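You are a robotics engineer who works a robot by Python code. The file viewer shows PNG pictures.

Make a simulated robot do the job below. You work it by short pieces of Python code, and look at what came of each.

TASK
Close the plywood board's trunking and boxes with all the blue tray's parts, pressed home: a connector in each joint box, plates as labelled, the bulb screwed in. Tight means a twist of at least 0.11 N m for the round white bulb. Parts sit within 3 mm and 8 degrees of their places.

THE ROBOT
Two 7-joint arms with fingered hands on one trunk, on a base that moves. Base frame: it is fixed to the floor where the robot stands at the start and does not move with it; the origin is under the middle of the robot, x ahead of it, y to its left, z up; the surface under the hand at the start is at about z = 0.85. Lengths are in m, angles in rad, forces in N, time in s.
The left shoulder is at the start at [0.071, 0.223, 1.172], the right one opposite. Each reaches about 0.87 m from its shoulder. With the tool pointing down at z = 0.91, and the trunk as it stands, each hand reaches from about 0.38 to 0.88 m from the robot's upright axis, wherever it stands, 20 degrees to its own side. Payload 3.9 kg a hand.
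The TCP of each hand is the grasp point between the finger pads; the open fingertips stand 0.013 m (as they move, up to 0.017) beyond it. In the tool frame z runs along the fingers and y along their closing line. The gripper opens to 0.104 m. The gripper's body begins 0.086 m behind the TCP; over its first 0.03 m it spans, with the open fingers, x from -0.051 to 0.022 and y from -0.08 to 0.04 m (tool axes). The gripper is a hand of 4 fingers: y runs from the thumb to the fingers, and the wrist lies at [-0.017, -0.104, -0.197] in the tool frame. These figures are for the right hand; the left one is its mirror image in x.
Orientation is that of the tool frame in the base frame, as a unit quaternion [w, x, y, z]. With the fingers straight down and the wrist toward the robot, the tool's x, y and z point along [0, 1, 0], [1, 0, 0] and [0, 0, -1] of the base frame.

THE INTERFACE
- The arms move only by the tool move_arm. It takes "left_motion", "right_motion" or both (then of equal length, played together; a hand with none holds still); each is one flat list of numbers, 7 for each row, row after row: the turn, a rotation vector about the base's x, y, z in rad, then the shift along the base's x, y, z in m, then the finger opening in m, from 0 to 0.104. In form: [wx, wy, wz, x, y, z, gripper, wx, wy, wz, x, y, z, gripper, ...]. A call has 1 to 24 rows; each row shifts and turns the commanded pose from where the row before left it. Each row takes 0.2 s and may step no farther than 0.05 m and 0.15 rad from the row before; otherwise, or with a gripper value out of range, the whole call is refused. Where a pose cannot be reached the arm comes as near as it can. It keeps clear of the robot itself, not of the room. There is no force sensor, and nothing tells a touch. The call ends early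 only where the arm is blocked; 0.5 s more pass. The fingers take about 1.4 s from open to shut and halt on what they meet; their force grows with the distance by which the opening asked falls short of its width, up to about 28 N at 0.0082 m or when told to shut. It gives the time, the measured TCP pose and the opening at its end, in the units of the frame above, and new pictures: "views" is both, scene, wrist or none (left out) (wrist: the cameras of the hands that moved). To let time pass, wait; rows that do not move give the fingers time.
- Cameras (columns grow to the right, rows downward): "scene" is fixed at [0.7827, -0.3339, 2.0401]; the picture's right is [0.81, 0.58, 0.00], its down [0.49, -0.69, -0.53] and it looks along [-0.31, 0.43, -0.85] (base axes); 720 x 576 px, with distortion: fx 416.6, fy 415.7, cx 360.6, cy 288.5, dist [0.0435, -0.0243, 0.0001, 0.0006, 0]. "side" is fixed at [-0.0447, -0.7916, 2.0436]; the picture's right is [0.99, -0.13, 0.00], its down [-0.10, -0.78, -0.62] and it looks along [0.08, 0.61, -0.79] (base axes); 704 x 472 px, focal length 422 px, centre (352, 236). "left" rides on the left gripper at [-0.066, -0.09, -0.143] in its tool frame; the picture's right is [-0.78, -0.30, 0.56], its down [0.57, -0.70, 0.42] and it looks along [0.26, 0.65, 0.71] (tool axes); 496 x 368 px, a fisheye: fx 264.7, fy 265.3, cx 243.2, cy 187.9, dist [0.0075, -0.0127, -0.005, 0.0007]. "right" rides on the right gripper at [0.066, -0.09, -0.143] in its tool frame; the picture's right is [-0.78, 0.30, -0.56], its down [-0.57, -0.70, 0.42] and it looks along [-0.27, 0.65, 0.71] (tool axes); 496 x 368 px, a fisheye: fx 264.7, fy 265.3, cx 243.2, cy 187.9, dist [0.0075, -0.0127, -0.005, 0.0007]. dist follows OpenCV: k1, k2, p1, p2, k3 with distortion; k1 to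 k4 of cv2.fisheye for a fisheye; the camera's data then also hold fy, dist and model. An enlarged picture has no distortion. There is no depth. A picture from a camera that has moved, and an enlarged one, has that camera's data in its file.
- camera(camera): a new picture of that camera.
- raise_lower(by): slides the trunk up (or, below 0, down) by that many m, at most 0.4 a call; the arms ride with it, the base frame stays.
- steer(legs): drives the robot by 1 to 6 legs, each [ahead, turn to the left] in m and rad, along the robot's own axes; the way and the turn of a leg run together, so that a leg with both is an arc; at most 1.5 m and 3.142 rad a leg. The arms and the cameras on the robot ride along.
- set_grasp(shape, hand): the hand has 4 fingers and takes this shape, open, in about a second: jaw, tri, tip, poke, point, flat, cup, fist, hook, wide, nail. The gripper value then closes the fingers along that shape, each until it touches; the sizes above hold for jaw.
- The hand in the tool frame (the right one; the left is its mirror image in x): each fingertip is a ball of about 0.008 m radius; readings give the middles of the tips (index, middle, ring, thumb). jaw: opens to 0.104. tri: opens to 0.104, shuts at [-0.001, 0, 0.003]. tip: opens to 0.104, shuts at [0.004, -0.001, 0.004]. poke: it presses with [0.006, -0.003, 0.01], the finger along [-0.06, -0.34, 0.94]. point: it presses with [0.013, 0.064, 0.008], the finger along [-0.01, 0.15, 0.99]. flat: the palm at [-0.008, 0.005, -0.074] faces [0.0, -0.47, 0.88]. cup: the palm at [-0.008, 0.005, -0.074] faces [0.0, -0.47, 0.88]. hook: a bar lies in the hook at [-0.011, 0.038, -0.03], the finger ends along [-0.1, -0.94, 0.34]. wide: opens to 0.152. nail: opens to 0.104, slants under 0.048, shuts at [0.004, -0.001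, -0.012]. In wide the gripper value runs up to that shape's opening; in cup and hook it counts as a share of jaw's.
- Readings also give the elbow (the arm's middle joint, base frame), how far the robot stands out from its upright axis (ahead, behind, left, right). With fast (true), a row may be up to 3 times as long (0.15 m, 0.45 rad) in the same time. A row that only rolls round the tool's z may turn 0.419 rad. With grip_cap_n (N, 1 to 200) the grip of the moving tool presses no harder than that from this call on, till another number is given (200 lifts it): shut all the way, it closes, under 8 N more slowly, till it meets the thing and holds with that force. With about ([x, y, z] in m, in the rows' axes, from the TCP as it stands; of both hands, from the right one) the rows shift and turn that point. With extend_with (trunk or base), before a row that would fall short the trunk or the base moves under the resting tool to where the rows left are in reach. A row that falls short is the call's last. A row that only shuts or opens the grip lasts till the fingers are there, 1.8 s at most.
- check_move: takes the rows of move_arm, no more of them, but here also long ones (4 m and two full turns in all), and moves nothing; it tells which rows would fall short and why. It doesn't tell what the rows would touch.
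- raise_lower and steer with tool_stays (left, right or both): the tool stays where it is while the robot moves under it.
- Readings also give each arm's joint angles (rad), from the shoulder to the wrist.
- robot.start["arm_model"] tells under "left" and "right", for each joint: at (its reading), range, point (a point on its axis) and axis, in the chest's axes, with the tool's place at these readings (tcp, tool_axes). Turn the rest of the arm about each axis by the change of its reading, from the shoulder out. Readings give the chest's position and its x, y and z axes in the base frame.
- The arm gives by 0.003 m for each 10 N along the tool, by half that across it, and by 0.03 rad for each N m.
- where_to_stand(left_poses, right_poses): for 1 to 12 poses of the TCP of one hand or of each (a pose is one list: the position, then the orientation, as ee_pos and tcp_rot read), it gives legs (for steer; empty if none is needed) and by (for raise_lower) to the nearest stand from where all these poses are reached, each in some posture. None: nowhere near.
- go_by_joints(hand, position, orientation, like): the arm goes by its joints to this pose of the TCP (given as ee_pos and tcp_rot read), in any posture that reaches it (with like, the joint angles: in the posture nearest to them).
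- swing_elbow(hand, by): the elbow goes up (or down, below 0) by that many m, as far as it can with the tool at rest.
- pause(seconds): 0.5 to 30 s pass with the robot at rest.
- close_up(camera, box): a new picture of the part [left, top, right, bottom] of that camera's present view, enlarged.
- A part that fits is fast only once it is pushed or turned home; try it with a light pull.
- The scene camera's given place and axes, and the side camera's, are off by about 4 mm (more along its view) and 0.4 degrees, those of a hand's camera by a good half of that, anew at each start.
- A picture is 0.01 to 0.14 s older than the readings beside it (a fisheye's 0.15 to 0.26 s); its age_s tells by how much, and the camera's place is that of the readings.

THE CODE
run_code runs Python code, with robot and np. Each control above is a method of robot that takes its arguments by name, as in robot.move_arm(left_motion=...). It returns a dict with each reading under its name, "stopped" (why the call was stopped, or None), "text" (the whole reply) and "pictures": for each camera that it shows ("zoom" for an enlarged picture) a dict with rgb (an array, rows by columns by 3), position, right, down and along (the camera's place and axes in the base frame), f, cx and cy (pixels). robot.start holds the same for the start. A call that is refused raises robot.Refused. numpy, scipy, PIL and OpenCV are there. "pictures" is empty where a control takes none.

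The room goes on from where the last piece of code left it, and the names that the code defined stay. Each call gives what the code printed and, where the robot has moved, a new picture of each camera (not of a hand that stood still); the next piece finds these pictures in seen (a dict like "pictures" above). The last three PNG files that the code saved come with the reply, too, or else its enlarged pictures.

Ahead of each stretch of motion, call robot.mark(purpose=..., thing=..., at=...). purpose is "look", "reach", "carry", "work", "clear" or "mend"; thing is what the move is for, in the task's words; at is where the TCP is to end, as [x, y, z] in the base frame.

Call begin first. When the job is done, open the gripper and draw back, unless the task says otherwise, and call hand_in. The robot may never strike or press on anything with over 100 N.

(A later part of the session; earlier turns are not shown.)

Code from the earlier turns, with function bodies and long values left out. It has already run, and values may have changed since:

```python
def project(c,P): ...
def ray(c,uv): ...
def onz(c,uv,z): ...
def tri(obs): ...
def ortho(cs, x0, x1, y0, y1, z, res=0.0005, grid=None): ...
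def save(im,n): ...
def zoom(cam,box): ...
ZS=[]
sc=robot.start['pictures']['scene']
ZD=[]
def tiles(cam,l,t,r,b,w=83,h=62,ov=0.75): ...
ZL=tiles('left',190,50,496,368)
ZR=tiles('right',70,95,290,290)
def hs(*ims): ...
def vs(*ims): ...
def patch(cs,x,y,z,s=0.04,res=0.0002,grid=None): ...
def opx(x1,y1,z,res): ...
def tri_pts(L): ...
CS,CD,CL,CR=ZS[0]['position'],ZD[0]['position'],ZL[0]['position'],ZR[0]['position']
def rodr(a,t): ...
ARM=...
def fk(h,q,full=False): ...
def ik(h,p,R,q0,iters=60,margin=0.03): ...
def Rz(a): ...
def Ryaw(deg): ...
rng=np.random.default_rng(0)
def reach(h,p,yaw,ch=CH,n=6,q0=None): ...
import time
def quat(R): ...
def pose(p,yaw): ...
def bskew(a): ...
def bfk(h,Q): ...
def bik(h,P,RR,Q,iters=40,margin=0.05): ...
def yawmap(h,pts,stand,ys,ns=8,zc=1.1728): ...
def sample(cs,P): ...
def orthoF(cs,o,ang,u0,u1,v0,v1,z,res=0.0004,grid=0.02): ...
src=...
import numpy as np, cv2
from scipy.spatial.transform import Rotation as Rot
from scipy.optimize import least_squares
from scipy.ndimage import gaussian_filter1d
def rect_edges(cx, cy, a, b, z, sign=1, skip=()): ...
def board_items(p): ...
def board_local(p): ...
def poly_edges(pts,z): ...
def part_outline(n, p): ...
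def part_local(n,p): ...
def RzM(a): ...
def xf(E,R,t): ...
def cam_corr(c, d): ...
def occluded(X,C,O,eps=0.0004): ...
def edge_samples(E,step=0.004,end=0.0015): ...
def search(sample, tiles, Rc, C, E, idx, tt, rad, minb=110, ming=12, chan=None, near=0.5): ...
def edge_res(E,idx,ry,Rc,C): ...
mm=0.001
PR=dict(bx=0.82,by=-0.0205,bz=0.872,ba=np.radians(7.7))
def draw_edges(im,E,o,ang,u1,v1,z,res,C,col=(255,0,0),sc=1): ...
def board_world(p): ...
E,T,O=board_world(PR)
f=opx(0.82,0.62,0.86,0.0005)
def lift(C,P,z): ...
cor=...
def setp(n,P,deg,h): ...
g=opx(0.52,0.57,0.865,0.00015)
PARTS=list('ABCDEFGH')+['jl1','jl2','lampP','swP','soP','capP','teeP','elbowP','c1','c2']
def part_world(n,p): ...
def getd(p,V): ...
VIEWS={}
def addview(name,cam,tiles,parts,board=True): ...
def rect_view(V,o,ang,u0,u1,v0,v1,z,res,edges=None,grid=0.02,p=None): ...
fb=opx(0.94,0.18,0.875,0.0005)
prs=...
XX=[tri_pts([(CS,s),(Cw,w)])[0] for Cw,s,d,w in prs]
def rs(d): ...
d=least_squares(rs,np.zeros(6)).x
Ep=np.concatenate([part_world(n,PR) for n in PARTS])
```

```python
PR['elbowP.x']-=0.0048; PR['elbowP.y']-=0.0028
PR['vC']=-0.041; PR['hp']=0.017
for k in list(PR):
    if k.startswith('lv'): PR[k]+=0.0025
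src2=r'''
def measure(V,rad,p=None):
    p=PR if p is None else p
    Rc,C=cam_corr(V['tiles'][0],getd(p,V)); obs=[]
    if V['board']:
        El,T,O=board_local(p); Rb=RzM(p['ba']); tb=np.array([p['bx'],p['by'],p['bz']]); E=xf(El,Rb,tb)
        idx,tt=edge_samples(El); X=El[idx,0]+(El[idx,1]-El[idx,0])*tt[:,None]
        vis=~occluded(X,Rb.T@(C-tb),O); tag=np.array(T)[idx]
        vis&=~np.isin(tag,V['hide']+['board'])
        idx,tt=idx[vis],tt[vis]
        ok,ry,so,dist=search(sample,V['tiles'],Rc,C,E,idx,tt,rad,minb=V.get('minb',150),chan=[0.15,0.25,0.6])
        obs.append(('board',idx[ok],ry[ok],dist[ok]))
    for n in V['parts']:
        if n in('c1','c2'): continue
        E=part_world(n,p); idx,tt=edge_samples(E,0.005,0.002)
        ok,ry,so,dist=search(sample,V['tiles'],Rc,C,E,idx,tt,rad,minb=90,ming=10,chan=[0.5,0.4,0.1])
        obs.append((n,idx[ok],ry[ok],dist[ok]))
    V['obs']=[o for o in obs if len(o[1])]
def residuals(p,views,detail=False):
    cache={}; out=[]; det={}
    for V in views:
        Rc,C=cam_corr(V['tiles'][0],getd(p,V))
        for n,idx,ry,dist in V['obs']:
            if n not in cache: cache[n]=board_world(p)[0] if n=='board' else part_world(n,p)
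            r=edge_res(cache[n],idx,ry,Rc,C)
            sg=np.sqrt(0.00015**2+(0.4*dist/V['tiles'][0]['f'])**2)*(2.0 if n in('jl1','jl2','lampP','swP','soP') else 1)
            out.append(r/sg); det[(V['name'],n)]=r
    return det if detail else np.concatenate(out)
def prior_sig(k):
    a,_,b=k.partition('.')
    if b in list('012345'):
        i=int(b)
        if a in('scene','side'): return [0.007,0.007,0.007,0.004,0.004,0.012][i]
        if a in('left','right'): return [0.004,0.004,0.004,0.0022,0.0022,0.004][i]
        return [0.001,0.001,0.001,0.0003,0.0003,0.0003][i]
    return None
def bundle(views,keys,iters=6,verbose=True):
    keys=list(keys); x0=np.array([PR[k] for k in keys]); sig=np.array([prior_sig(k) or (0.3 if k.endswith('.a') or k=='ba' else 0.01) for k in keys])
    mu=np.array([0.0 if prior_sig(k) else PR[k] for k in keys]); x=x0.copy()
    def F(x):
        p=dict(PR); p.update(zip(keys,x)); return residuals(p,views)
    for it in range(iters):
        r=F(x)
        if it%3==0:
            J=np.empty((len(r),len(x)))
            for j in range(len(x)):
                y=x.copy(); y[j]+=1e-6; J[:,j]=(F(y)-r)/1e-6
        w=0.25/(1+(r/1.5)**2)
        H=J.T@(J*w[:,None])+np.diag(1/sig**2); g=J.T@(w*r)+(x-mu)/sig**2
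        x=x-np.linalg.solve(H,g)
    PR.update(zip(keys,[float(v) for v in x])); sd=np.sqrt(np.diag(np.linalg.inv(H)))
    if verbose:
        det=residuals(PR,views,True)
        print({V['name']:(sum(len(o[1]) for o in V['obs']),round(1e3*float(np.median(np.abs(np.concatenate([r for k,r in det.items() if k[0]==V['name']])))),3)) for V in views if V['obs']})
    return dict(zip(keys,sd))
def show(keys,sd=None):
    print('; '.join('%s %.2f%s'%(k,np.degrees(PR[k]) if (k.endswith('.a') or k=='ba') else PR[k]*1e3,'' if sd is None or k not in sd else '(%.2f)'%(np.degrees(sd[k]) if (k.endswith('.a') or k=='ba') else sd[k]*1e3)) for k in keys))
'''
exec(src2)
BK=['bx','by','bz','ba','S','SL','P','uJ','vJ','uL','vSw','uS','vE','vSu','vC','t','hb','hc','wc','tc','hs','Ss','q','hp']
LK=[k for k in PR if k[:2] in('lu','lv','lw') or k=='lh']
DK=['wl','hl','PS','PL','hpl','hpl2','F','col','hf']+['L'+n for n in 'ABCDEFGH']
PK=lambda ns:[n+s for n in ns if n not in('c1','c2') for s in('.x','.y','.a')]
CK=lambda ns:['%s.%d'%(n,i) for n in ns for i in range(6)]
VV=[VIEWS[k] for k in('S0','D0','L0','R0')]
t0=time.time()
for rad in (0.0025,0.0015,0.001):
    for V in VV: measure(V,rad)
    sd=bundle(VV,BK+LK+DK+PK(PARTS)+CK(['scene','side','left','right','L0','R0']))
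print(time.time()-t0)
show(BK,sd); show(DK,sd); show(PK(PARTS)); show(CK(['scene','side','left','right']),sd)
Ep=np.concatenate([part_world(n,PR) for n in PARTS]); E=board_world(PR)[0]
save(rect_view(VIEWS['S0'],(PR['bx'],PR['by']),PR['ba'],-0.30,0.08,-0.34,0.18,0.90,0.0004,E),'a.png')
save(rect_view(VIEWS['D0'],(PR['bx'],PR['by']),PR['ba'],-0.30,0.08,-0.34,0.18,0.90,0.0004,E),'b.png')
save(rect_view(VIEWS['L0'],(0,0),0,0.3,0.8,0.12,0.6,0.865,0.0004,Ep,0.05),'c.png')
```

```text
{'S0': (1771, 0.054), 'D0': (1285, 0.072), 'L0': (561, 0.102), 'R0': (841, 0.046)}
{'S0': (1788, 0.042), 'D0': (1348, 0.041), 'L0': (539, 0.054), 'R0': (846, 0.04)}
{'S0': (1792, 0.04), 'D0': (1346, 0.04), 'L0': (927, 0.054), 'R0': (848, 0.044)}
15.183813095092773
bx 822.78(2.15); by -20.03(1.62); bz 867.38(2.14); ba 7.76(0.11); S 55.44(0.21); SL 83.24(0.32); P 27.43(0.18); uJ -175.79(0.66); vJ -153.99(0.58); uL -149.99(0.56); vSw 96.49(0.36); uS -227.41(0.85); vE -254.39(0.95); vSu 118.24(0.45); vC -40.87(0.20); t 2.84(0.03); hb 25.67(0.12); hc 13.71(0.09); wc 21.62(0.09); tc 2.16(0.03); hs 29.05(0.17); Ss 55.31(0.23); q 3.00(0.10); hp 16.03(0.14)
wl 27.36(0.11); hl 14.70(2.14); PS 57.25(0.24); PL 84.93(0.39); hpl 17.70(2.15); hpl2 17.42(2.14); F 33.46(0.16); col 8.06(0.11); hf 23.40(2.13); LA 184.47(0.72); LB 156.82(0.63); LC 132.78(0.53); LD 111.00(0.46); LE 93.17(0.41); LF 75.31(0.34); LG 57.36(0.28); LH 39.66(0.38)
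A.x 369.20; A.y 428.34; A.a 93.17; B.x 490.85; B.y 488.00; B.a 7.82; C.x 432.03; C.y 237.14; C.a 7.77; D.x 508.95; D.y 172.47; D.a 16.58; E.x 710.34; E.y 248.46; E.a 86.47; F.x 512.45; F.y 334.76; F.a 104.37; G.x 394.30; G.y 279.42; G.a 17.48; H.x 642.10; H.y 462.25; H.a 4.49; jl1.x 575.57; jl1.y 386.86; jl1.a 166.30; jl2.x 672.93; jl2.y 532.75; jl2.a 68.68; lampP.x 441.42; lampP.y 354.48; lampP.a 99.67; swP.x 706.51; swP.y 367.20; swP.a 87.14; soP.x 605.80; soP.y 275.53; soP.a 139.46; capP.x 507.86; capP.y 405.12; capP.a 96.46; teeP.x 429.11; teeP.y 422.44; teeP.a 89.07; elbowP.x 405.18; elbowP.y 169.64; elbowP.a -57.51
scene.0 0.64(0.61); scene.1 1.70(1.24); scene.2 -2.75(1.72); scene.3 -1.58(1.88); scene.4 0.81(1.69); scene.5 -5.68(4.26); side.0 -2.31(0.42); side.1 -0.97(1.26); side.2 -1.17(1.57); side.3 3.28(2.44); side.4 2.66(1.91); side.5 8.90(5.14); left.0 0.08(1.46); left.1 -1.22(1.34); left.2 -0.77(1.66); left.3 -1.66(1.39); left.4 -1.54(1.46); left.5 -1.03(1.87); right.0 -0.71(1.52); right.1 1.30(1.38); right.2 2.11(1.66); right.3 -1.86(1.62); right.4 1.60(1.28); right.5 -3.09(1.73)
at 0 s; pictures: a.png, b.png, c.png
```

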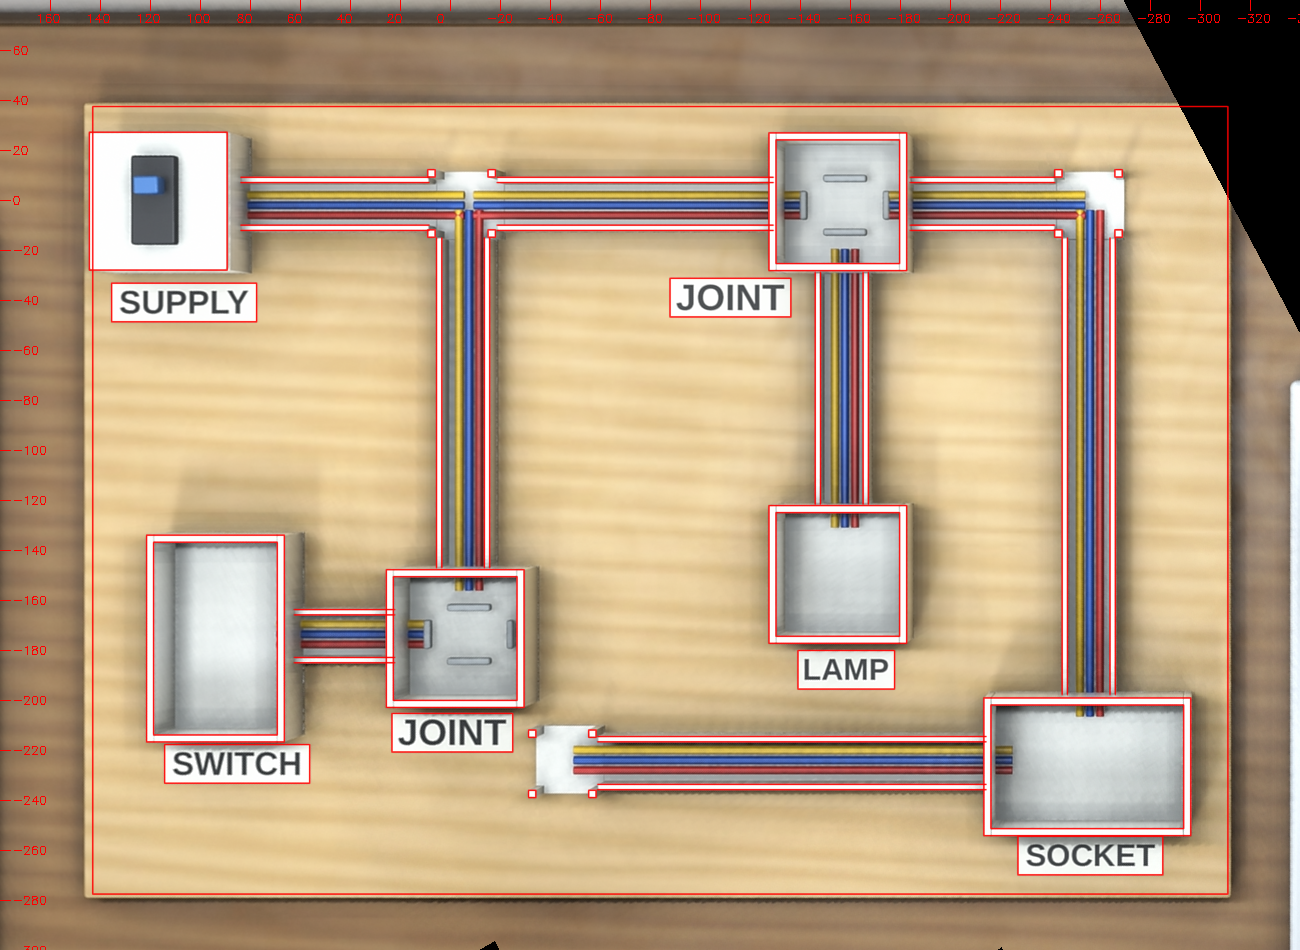

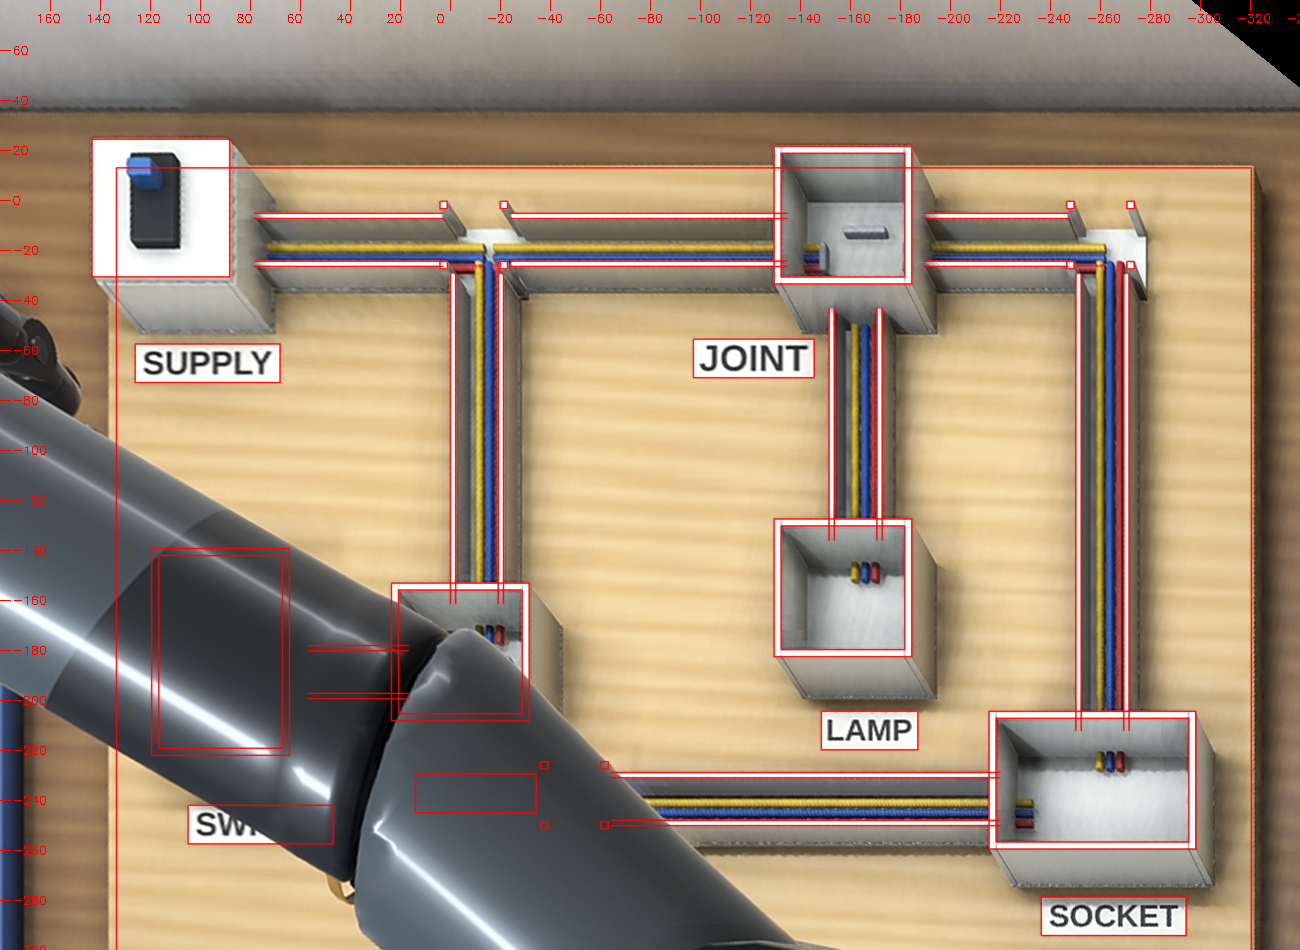

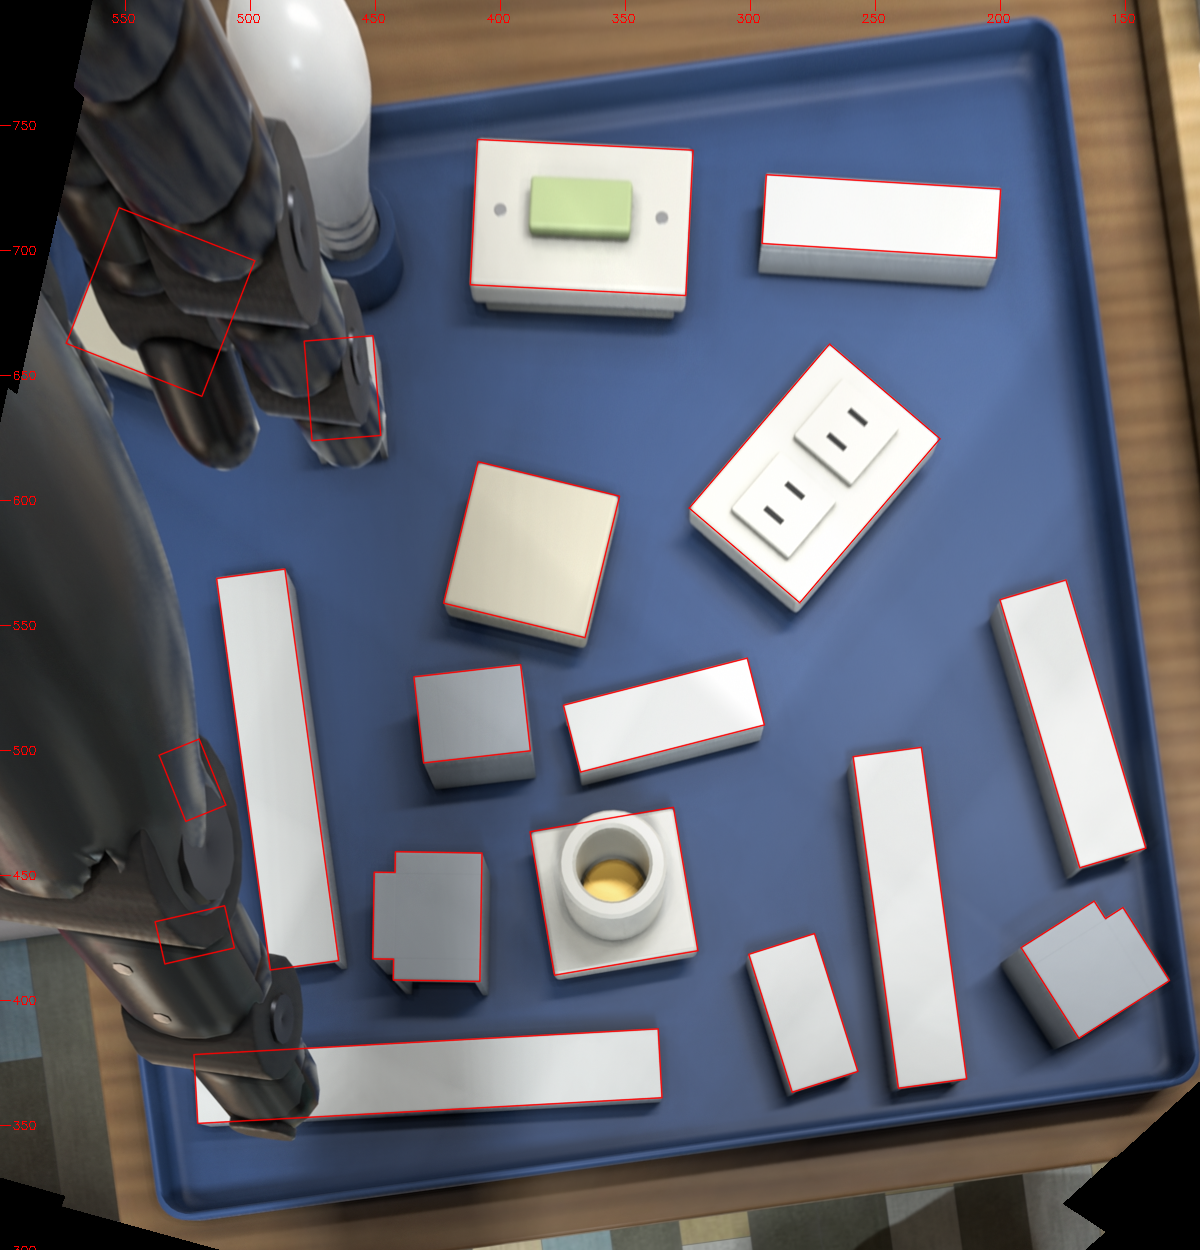

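```python
def ctiles(V,p=None):
    p=PR if p is None else p
    Rc,C=cam_corr(V['tiles'][0],getd(p,V))
    return [dict(c,position=C,right=Rc@c['right'],down=Rc@c['down'],along=Rc@c['along']) for c in V['tiles']]
def vplane(V,o,ang,s0,s1,z0,z1,res=0.0001,grid=0.005):
    ss=np.arange(s0,s1,res); zz=np.arange(z1,z0,-res); Zz,Ss=np.meshgrid(zz,ss,indexing='ij')
    P=np.stack([o[0]+np.cos(ang)*Ss,o[1]+np.sin(ang)*Ss,Zz],-1)
    out=np.ascontiguousarray(sample(ctiles(V),P)[0].clip(0,255).astype(np.uint8))
    for gz in np.arange(np.ceil(z0/grid)*grid,z1,grid):
        r=int(round((z1-gz)/res)); cv2.line(out,(0,r),(10,r),(255,0,0),1); cv2.putText(out,'%d'%round(gz*1000),(12,r+4),0,0.4,(255,0,0),1)
    for g in np.arange(np.ceil(s0/grid)*grid,s1,grid):
        q=int(round((g-s0)/res)); cv2.line(out,(q,0),(q,10),(255,0,0),1); cv2.putText(out,'%d'%round(g*1000),(q-10,22),0,0.35,(255,0,0),1)
    return out
def ppt(n,a,b):
    R=RzM(PR[n+'.a']); return np.array([PR[n+'.x'],PR[n+'.y'],0])+R@np.array([a,b,0])
L0,D0,S0,R0v=VIEWS['L0'],VIEWS['D0'],VIEWS['S0'],VIEWS['R0']
im1=vplane(L0,ppt('E',PR['LE']/2,PR['wl']/2),PR['E.a'],-0.03,0.012,0.845,0.88)
im2=vplane(L0,ppt('swP',PR['PL']/2,PR['PS']/2),PR['swP.a'],-0.03,0.012,0.845,0.88)
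im3=vplane(L0,ppt('capP',0,PR['F']/2),PR['capP.a'],-0.02,0.03,0.845,0.88)
im4=vplane(D0,ppt('A',-PR['LA']/2,0),PR['A.a']-np.pi/2,-0.021,0.021,0.845,0.88)
im5=vplane(S0,ppt('elbowP',PR['F']/2+PR['col'],0),PR['elbowP.a']+np.pi/2,-0.021,0.021,0.845,0.88)
im6=vplane(L0,ppt('teeP',0,PR['F']/2+PR['col']),PR['teeP.a'],-0.025,0.025,0.845,0.88)
save(vs(hs(im1,im2,im3),hs(im4,im5,im6)),'a.png')
# lamp holder and bulb
def facing(V,P):
    d=P[:2]-V['tiles'][0]['position'][:2]; return np.arctan2(d[1],d[0])-np.pi/2
P=ppt('lampP',0,0)
save(hs(*[vplane(V,P,facing(V,P),-0.04,0.04,0.84,0.93,0.00015,0.01) for V in (D0,S0)]),'b.png')
P=np.array([0.702,0.457,0])
save(hs(*[vplane(V,P,facing(V,P),-0.04,0.04,0.82,0.98,0.00018,0.01) for V in (L0,S0)]),'c.png')
```

```text
at 0 s; pictures: a.png, b.png, c.png
```

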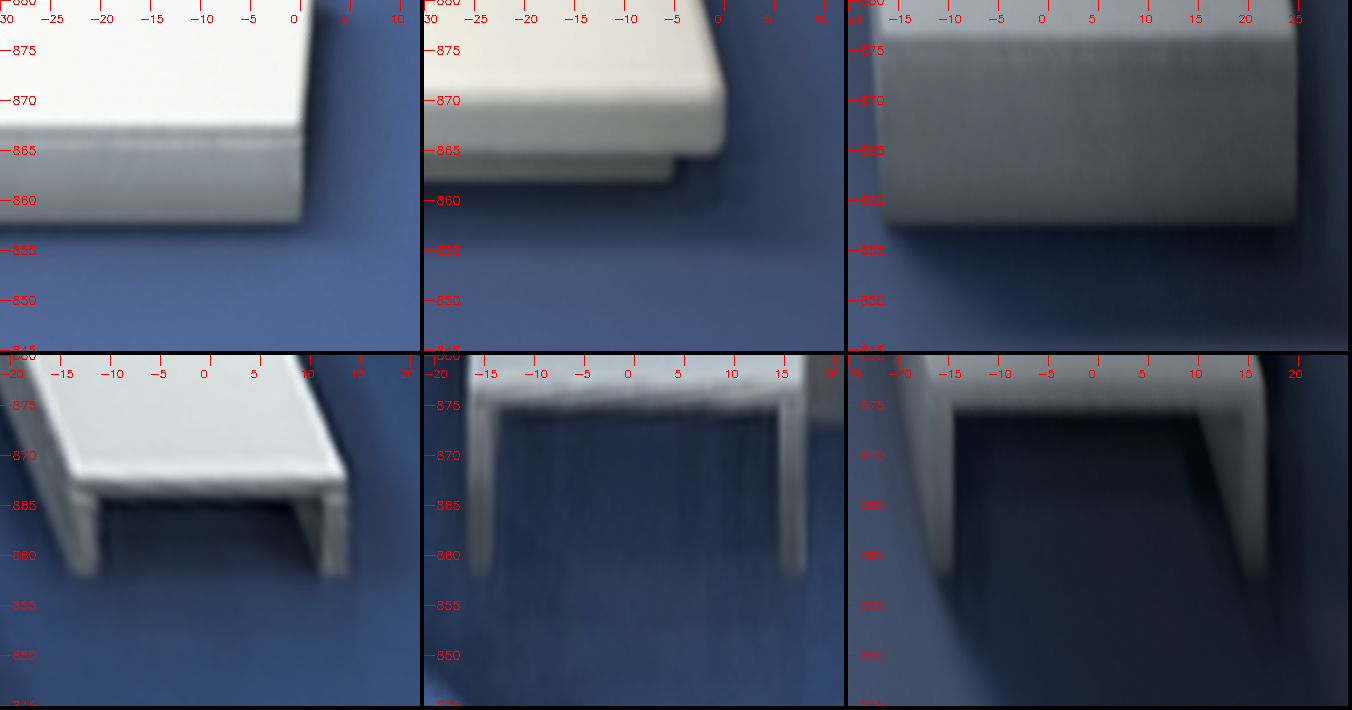

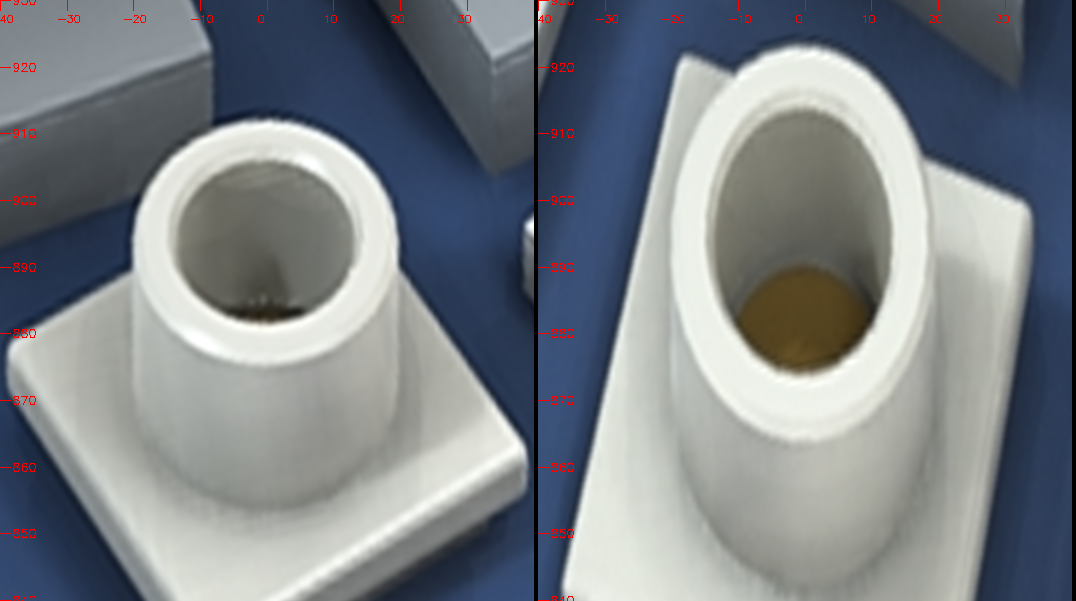

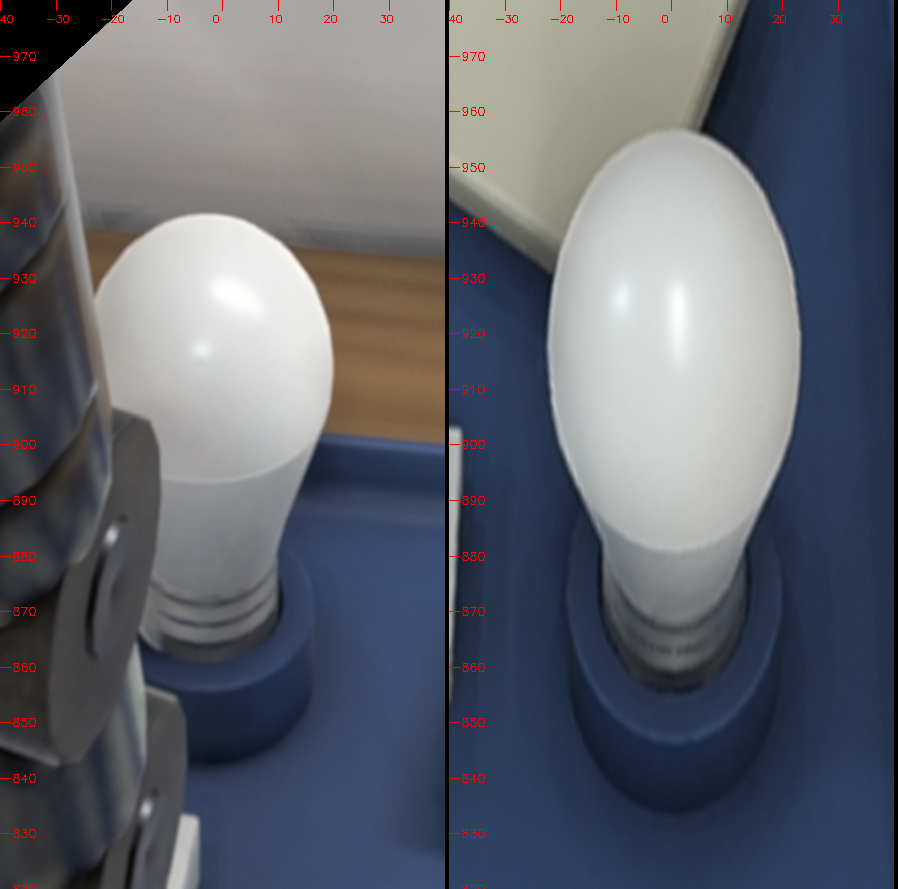

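```python
PR['tz']=0.8577
for k in('hl','hpl','hpl2','hf'): PR[k]-=0.0047
def Rq(q): return Rot.from_quat([q[1],q[2],q[3],q[0]]).as_matrix()
def look(V,P,half=0.02,n=400,up=None,p=None):
    # virtual pinhole view aimed at P; returns image and a projector
    T=ctiles(V,p); C=T[0]['position']; a=np.array(P)-C; dist=np.linalg.norm(a); a/=dist
    dn=T[0]['down'] if up is None else -np.array(up,float); r=np.cross(dn,a); r/=np.linalg.norm(r); dn=np.cross(a,r)
    g=(np.arange(n)-n/2)*(2*half/n); X=np.array(P)+g[None,:,None]*r+g[:,None,None]*dn
    im=np.ascontiguousarray(sample(T,X)[0].clip(0,255).astype(np.uint8))
    cam=dict(position=C,right=r,down=dn,along=a,f=dist*n/(2*half),cx=n/2,cy=n/2,rgb=im)
    return im,cam
def circ(im,cam,P,r,col=(255,0,0)):
    uv=project(cam,P); d=np.linalg.norm(P-cam['position'])
    cv2.circle(im,tuple(int(round(v*16)) for v in uv),int(round(16*cam['f']*r/d)),col,1,cv2.LINE_AA,4)
def tipsW(st,h='left'): return np.array(st[h+'_ee_pos'])+np.array(st[h+'_fingertips'])@Rq(st[h+'_tcp_rot']).T
st=robot.start
ims=[]
for V,h in((L0,'left'),(R0v,'right')):
    T=tipsW(st,h); row=[]
    for P in (T[0],T[1],T[3]):
        im,cam=look(V,P,0.022,440)
        for Q in T: circ(im,cam,Q,0.008)
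        row.append((255*(im/255)**0.6).astype(np.uint8))
    ims.append(hs(*row))
save(vs(*ims),'a.png')
def box_at(c,P,w,h):
    u,v=project(c,P); H,W=c['rgb'].shape[:2]
    l=int(np.clip(u-w/2,0,W-w)); t=int(np.clip(v-h/2,0,H-h)); return [l,t,l+w,t+h]
row=[]
for h in('left','right'):
    T=tipsW(st,h); rr=[]
    for camn,c,w,hh in(('scene',sc,120,96),('side',sd_cam:=robot.start['pictures']['side'],117,78)):
        V=dict(name='tmp',cam=camn,tiles=[zoom(camn,box_at(c,T.mean(0)+[0,0,0.03],w,hh))])
        im,cam=look(V,T.mean(0)+[0,0,0.03],0.11,600)
        for Q in T: circ(im,cam,Q,0.008)
        rr.append(im)
    row.append(hs(*rr))
save(vs(*row),'b.png')
```

```text
at 0 s; pictures: a.png, b.png
```

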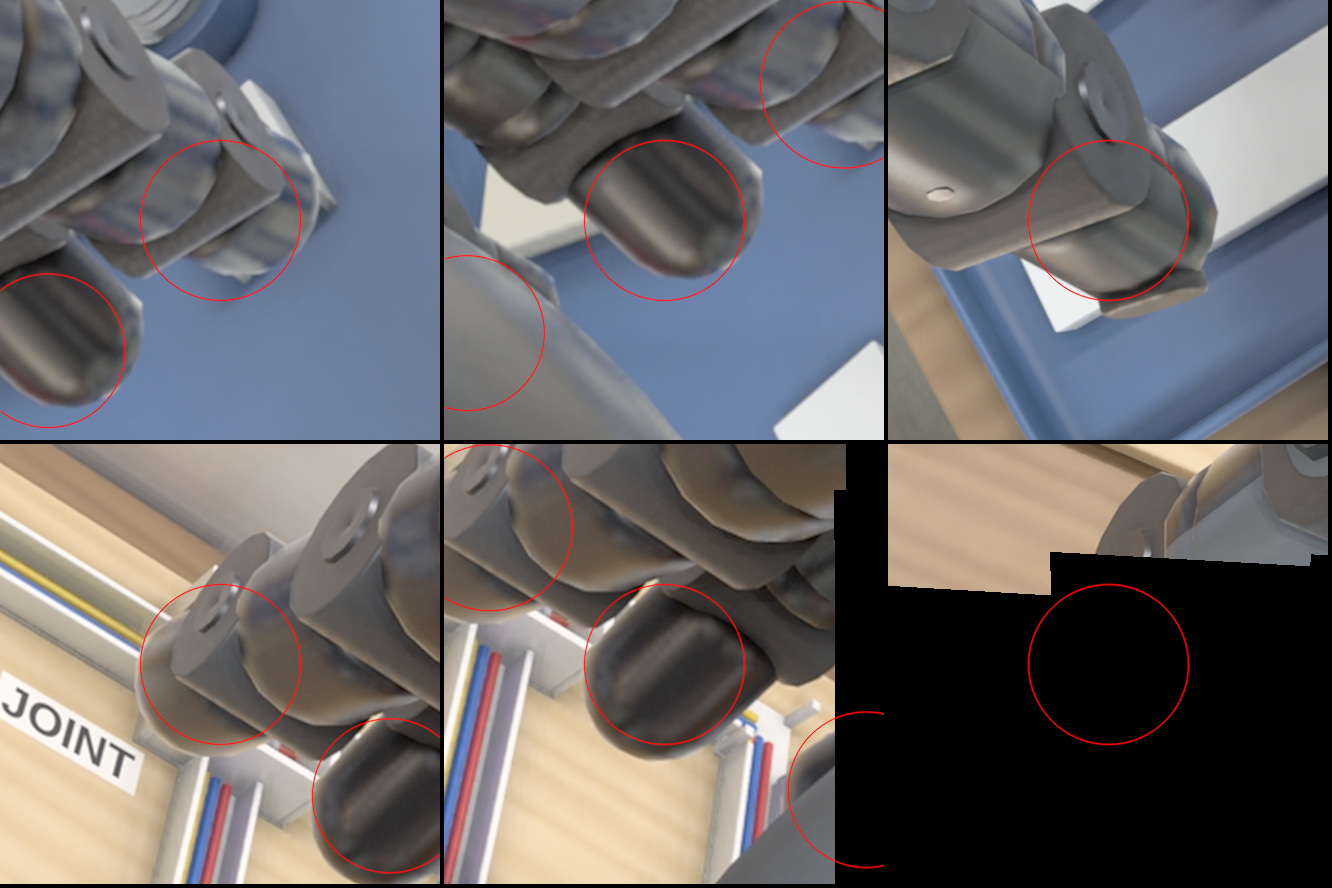

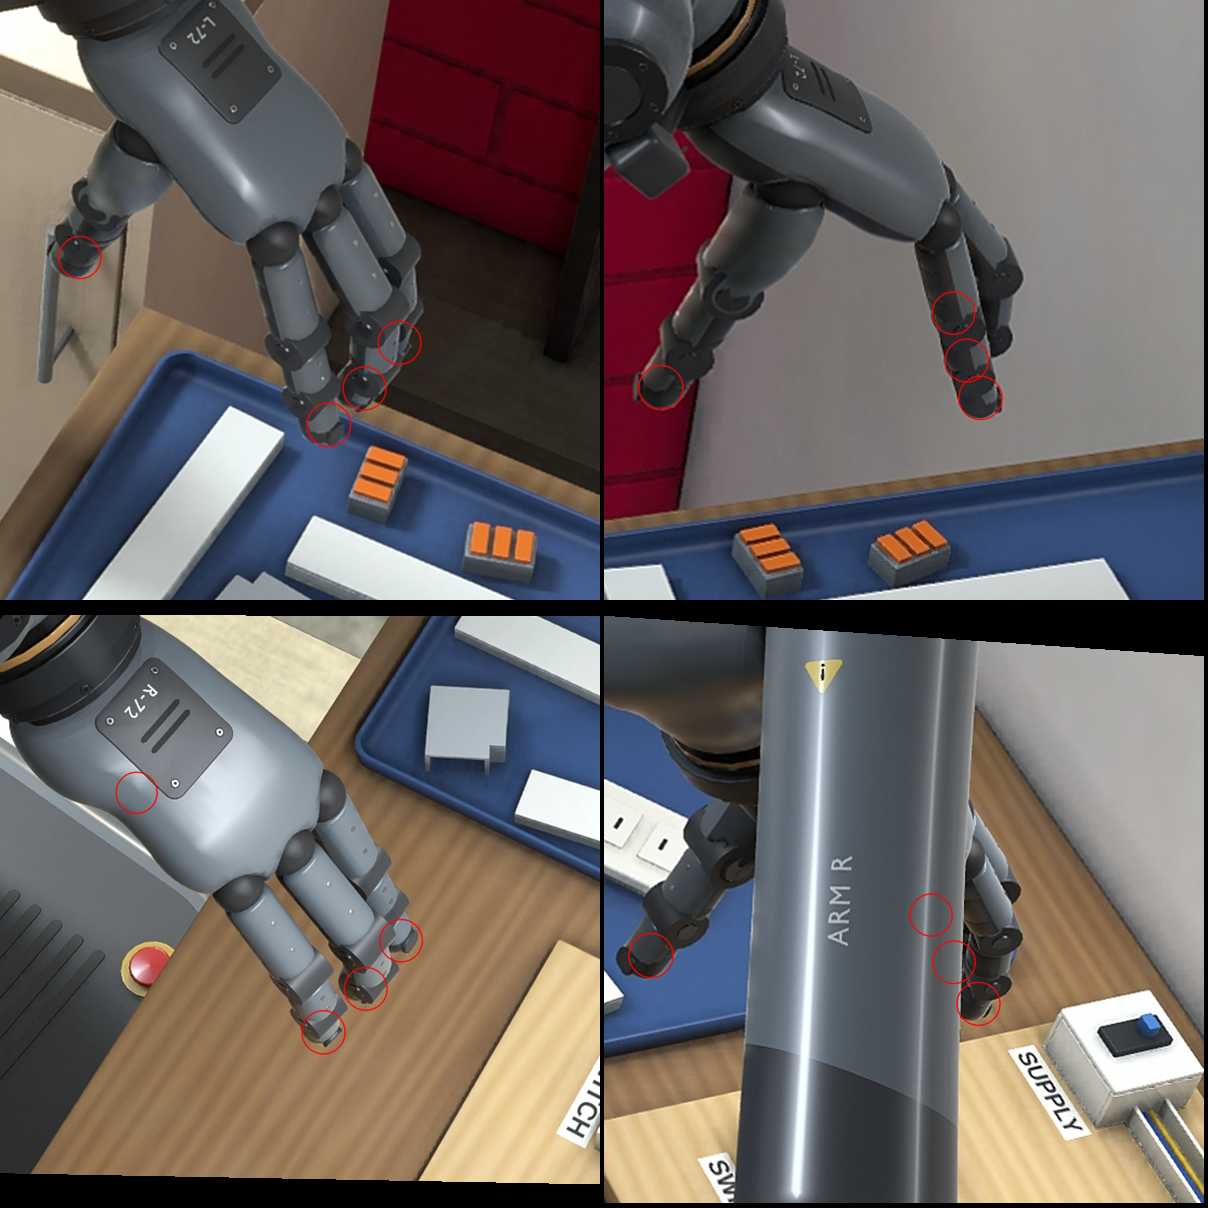

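```python
def box_edges(c,ang,L,W,z0,z1):
    R=RzM(ang); P=[np.array([c[0],c[1],0])+R@np.array([a*L/2,b*W/2,0]) for a,b in((1,1),(-1,1),(-1,-1),(1,-1))]
    E=[]
    for i in range(4):
        a,b=P[i],P[(i+1)%4]
        E+=[[a+[0,0,z1],b+[0,0,z1],a*0],[a+[0,0,z0],b+[0,0,z0],a*0],[a+[0,0,z0],a+[0,0,z1],a*0]]
    return np.array(E)
def crect(V,x,y,ang,z,half=0.025,res=0.0001,edges=None,grid=0.005,gam=1):
    im=rect_view(V,(x,y),ang,-half,half,-half,half,z,res,edges,grid)
    return im if gam==1 else (255*(im/255)**gam).astype(np.uint8)
rows=[]
for n in('c1','c2'):
    rows.append(hs(*[crect(V,PR[n+'.x']+0.001,PR[n+'.y'],PR[n+'.a'],0.8745,0.028,gam=0.7) for V in(S0,D0)]))
save(vs(*rows),'a.png')
def bpt(u,v,w=0): return np.array([PR['bx'],PR['by'],PR['bz']])+RzM(PR['ba'])@np.array([u,v,w])
P=bpt(PR['uJ'],0); Q=bpt(0,PR['vJ'])
save(vs(hs(*[crect(V,P[0],P[1],PR['ba'],PR['bz']+0.005,0.028) for V in(S0,R0v)]),hs(*[crect(V,Q[0],Q[1],PR['ba'],PR['bz']+0.005,0.028) for V in(S0,D0)])),'b.png')
```

```text
at 0 s; pictures: a.png, b.png
```

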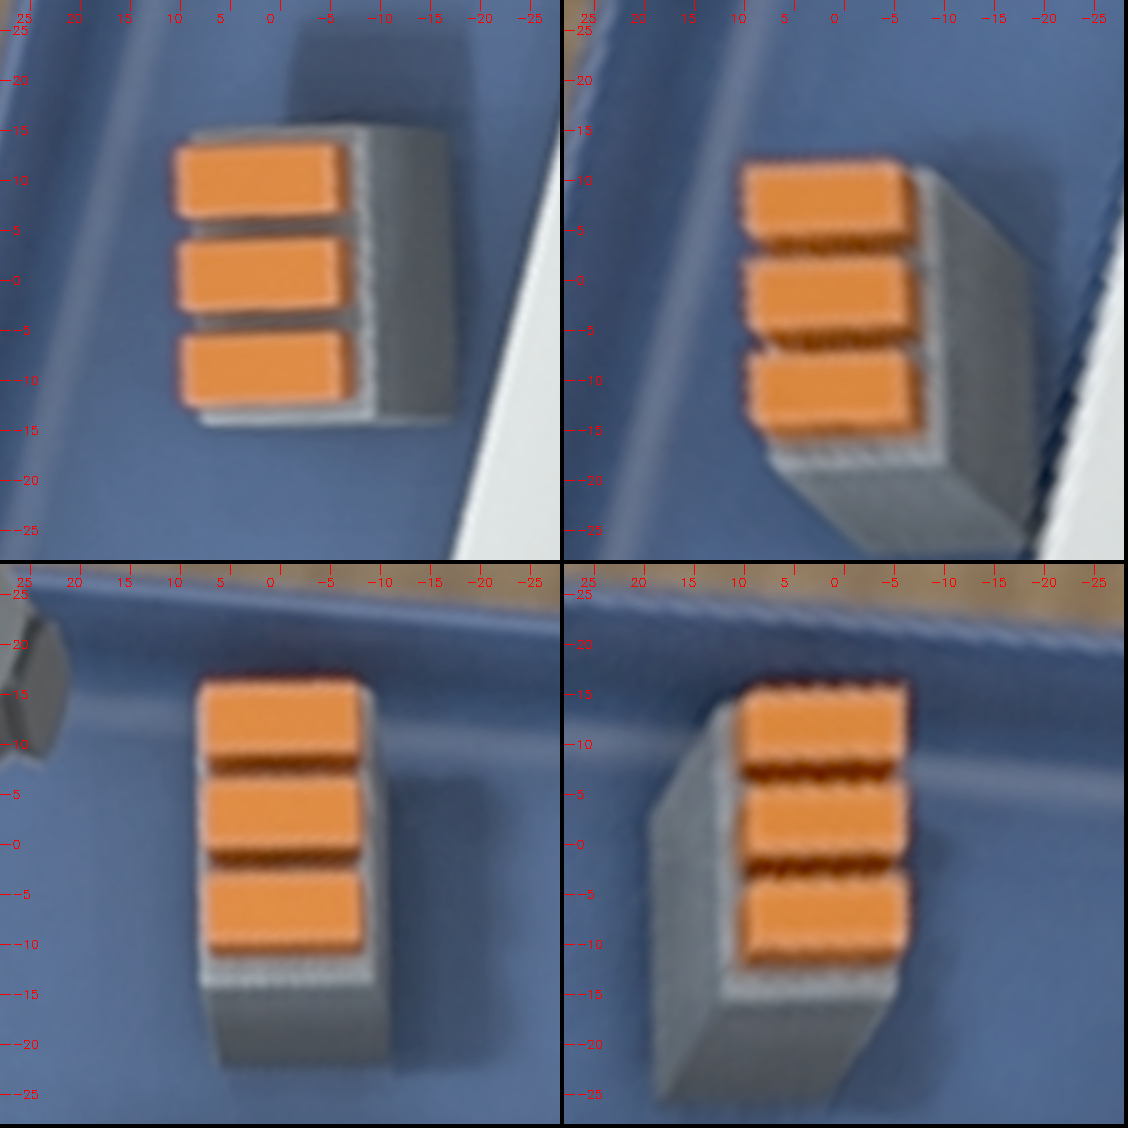

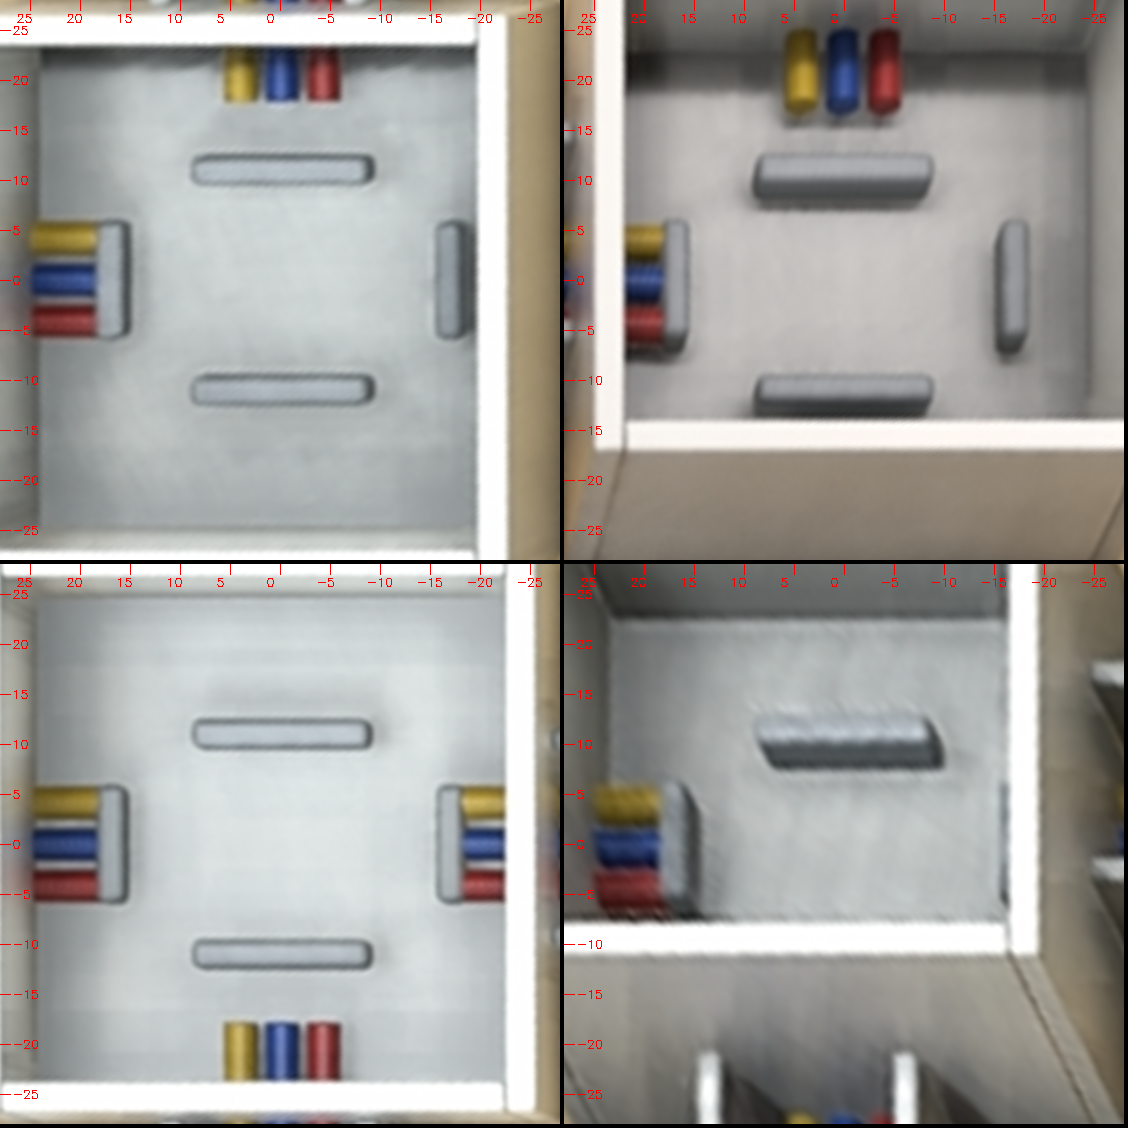

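```python
r=robot.check_move(left_motion=[0,0,0.3,0.2,-0.1,0,0.104, 0,0,0,0,0,-0.1,0.104]); print(r['text']); print(r.keys())
def sols(h,p,yaw,stand,zc,ns=300):
    bx,by,hd=stand; Rb=Rz(np.radians(hd)); ch=np.array([bx,by,zc]); A=ARM[h]
    P=np.tile(Rb.T@(np.array(p)-ch),(ns,1)); RR=np.tile(Rb.T@Ryaw(yaw),(ns,1,1))
    Q,ok,pp=bik(h,P,RR,rng.uniform(A['rg'][:,0],A['rg'][:,1],(ns,7)),margin=0.02)
    Q=Q[ok]; el=pp[ok,3]@Rb.T+ch
    mg=np.minimum(Q-A['rg'][:,0],A['rg'][:,1]-Q).min(1)
    return Q,el,mg
np.set_printoptions(precision=3,suppress=True,linewidth=200)
for zc in(1.1728,1.27):
  for n,p,y in [('E',(0.71,0.248,0.87),-3.5),('Eseat',(0.77,-0.18,0.885),-82),('G',(0.394,0.28,0.87),107),('G',(0.394,0.28,0.87),-73),('Gseat',(0.85,-0.23,0.885),8),('A',(0.37,0.43,0.87),3),('B',(0.49,0.49,0.87),98),('B',(0.49,0.49,0.87),-82),('Hs',(0.64,0.0,0.885),8),('elb',(0.405,0.17,0.87),-148),('elb',(0.405,0.17,0.87),122)]:
    Q,el,mg=sols('left',p,y,(0.05,0,-50),zc)
    print(zc,n,y,len(Q))
    for sg in(1,-1):
        m=np.sign(Q[:,5])==sg
        if m.any():
            i=np.argmax(np.where(m,mg,-1)); print('    ',Q[i],'elbow',el[i],'mg %.2f'%mg[i],'elbow z range',el[m,2].min().round(2),el[m,2].max().round(2))
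```

```text
every row is in reach
left fingertips at the last pose, as now bent (base frame): [[0.653, 0.319, 0.949], [0.647, 0.341, 0.948], [0.64, 0.364, 0.952], [0.536, 0.295, 0.951]]
dict_keys(['stopped', 'text', 'every row is in reach', 'left fingertips at the last pose, as now bent (base frame)', 'pictures'])
1.1728 E -3.5 259
     [2.642 1.377 2.214 2.028 2.431 0.43  0.291] elbow [0.482 0.166 1.378] mg 0.32 elbow z range 0.9 1.38
     [ 1.224  0.467  2.002  1.85  -0.661 -1.432 -1.357] elbow [ 0.521 -0.06   1.106] mg 0.56 elbow z range 0.89 1.37
1.1728 Eseat -82 175
     [ 1.019  1.519 -1.504  1.259 -0.625  0.668  2.037] elbow [0.551 0.163 1.197] mg 0.97 elbow z range 0.96 1.27
     [ 0.37   1.229 -0.316  1.553  1.523 -1.018 -0.431] elbow [0.53  0.183 1.09 ] mg 0.96 elbow z range 0.96 1.29
1.1728 G 107 56
     [ 2.802  1.291  1.998  2.436 -1.799  0.608  0.064] elbow [0.457 0.168 1.405] mg 0.08 elbow z range 1.34 1.41
     [ 1.873  0.671  2.402  2.479 -1.3   -0.235  0.007] elbow [ 0.515 -0.062  1.29 ] mg 0.03 elbow z range 1.18 1.33
1.1728 G -73 197
     [ 2.764  1.502  1.289  2.313  1.091  1.145 -0.366] elbow [0.463 0.218 1.365] mg 0.20 elbow z range 0.96 1.39
     [ 0.179  2.481 -2.05   2.116 -2.429 -0.991 -2.917] elbow [0.396 0.245 1.381] mg 0.08 elbow z range 0.96 1.39
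1.1728 Gseat 8 196
     [ 1.326  1.135 -1.557  0.949 -1.943  1.059 -1.837] elbow [0.564 0.04  1.196] mg 0.91 elbow z range 0.99 1.26
     [ 1.223  1.171 -1.548  1.32   0.991 -1.132  1.686] elbow [0.565 0.059 1.178] mg 0.88 elbow z range 1.0 1.27
1.1728 A 3 168
     [2.134 1.816 1.672 2.185 1.918 1.46  0.329] elbow [0.478 0.258 1.279] mg 0.33 elbow z range 0.89 1.33
     [ 1.926  1.849  1.763  1.821 -1.308 -1.464 -2.462] elbow [0.474 0.265 1.272] mg 0.54 elbow z range 0.89 1.3
1.1728 B 98 236
     [ 2.692  1.488  1.486  1.87  -0.454  0.015 -1.772] elbow [0.471 0.208 1.363] mg 0.27 elbow z range 0.89 1.37
     [ 0.425  0.337  1.96   1.896 -0.845 -1.417  0.424] elbow [0.429 0.074 0.931] mg 0.59 elbow z range 0.89 1.38
1.1728 B -82 176
     [1.797 2.036 2.164 1.18  0.89  1.594 0.014] elbow [0.443 0.299 1.249] mg 0.40 elbow z range 1.05 1.26
     [ 2.447  2.056  1.651  0.819 -2.219 -1.656 -2.788] elbow [0.452 0.295 1.228] mg 0.21 elbow z range 1.04 1.24
1.1728 Hs 8 176
     [-0.769  1.492  0.533  2.192 -2.323  1.321 -1.621] elbow [0.445 0.32  1.179] mg 0.32 elbow z range 0.95 1.39
     [-0.021 -0.151  0.389  2.301 -0.464 -1.634  0.401] elbow [0.255 0.053 0.885] mg 0.21 elbow z range 0.88 1.39
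1.1728 elb -148 149
     [ 2.821  1.282  1.772  2.362  0.144  0.727 -0.277] elbow [0.451 0.173 1.409] mg 0.15 elbow z range 1.04 1.41
     [ 1.424  0.284  2.307  2.198 -1.677 -1.742  2.286] elbow [ 0.484 -0.124  1.136] mg 0.26 elbow z range 1.07 1.37
1.1728 elb 122 59
     [ 2.853  1.383  2.323  2.41  -1.371  0.89   0.153] elbow [0.465 0.181 1.391] mg 0.10 elbow z range 1.25 1.41
1.27 E -3.5 216
     [-0.248  0.168  1.27   1.721 -2.57   1.228  2.67 ] elbow [0.279 0.189 0.997] mg 0.29 elbow z range 0.98 1.4
     [-0.389  0.23   0.864  1.908  0.451 -1.172  0.009] elbow [0.265 0.22  1.009] mg 0.61 elbow z range 0.98 1.39
1.27 Eseat -82 223
     [ 0.855  1.343 -1.49   1.116 -0.485  0.563  1.833] elbow [0.555 0.142 1.241] mg 1.08 elbow z range 1.05 1.32
     [ 0.355  1.085 -0.409  1.401  1.465 -0.894 -0.552] elbow [0.521 0.164 1.148] mg 1.11 elbow z range 1.04 1.33
1.27 G 107 119
     [ 2.569  1.74   2.272  2.209 -2.041  0.817  0.264] elbow [0.491 0.233 1.394] mg 0.29 elbow z range 1.37 1.4
     [-0.94  -0.286  0.347  2.406 -0.383 -1.823  1.981] elbow [0.063 0.18  1.073] mg 0.11 elbow z range 1.06 1.38
1.27 G -73 154
     [ 2.515  1.81   1.661  2.133  1.28   1.055 -0.471] elbow [0.477 0.258 1.381] mg 0.38 elbow z range 1.02 1.4
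     [-0.911 -0.234  1.123  2.269  1.383 -1.699 -1.506] elbow [0.073 0.21  1.077] mg 0.17 elbow z range 1.02 1.13
1.27 Gseat 8 178
     [ 1.102  0.964 -1.365  0.759 -2.108  0.962 -1.831] elbow [0.555 0.019 1.226] mg 0.72 elbow z range 1.08 1.29
     [ 1.03   0.997 -1.47   1.112  0.857 -1.022  1.72 ] elbow [0.555 0.038 1.212] mg 0.99 elbow z range 1.08 1.3
1.27 A 3 176
     [2.334 2.051 1.69  1.996 2.038 1.299 0.208] elbow [0.449 0.297 1.33 ] mg 0.52 elbow z range 0.98 1.35
     [ 2.445  2.084  1.442  1.639 -1.216 -1.3   -2.567] elbow [0.444 0.302 1.323] mg 0.44 elbow z range 0.98 1.35
1.27 B 98 199
     [ 2.402  1.787  1.997  1.575 -1.53   0.224 -0.645] elbow [0.486 0.247 1.38 ] mg 0.56 elbow z range 0.98 1.39
     [ 2.257  1.75   1.96   1.819  0.204 -0.208 -2.351] elbow [0.49  0.241 1.384] mg 0.61 elbow z range 0.98 1.4
1.27 B -82 188
     [-0.583  1.648 -1.687  1.168  0.992  1.482  0.004] elbow [0.442 0.323 1.283] mg 0.53 elbow z range 1.1 1.3
     [-0.787  1.6   -1.113  0.839 -2.446 -1.458 -2.732] elbow [0.431 0.331 1.278] mg 0.27 elbow z range 1.09 1.29
1.27 Hs 8 169
     [ 0.311  1.811 -0.922  2.117 -2.446  1.048 -1.166] elbow [0.506 0.245 1.324] mg 0.40 elbow z range 1.09 1.41
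     [-0.293 -0.009  0.222  2.144 -0.355 -1.378  0.707] elbow [0.23  0.136 0.985] mg 0.37 elbow z range 0.98 1.42
1.27 elb -148 197
     [ 0.695  2.185 -2.199  2.151 -0.476  0.659  0.238] elbow [0.435 0.288 1.396] mg 0.36 elbow z range 1.08 1.42
     [ 1.161  0.114  2.382  2.024 -1.339 -1.805  2.402] elbow [ 0.445 -0.118  1.144] mg 0.18 elbow z range 1.09 1.41
1.27 elb 122 86
     [-0.833  1.965 -0.205  2.228 -1.606  1.109  0.342] elbow [0.49  0.252 1.355] mg 0.29 elbow z range 1.16 1.4
at 0 s; pictures: scene, side
```

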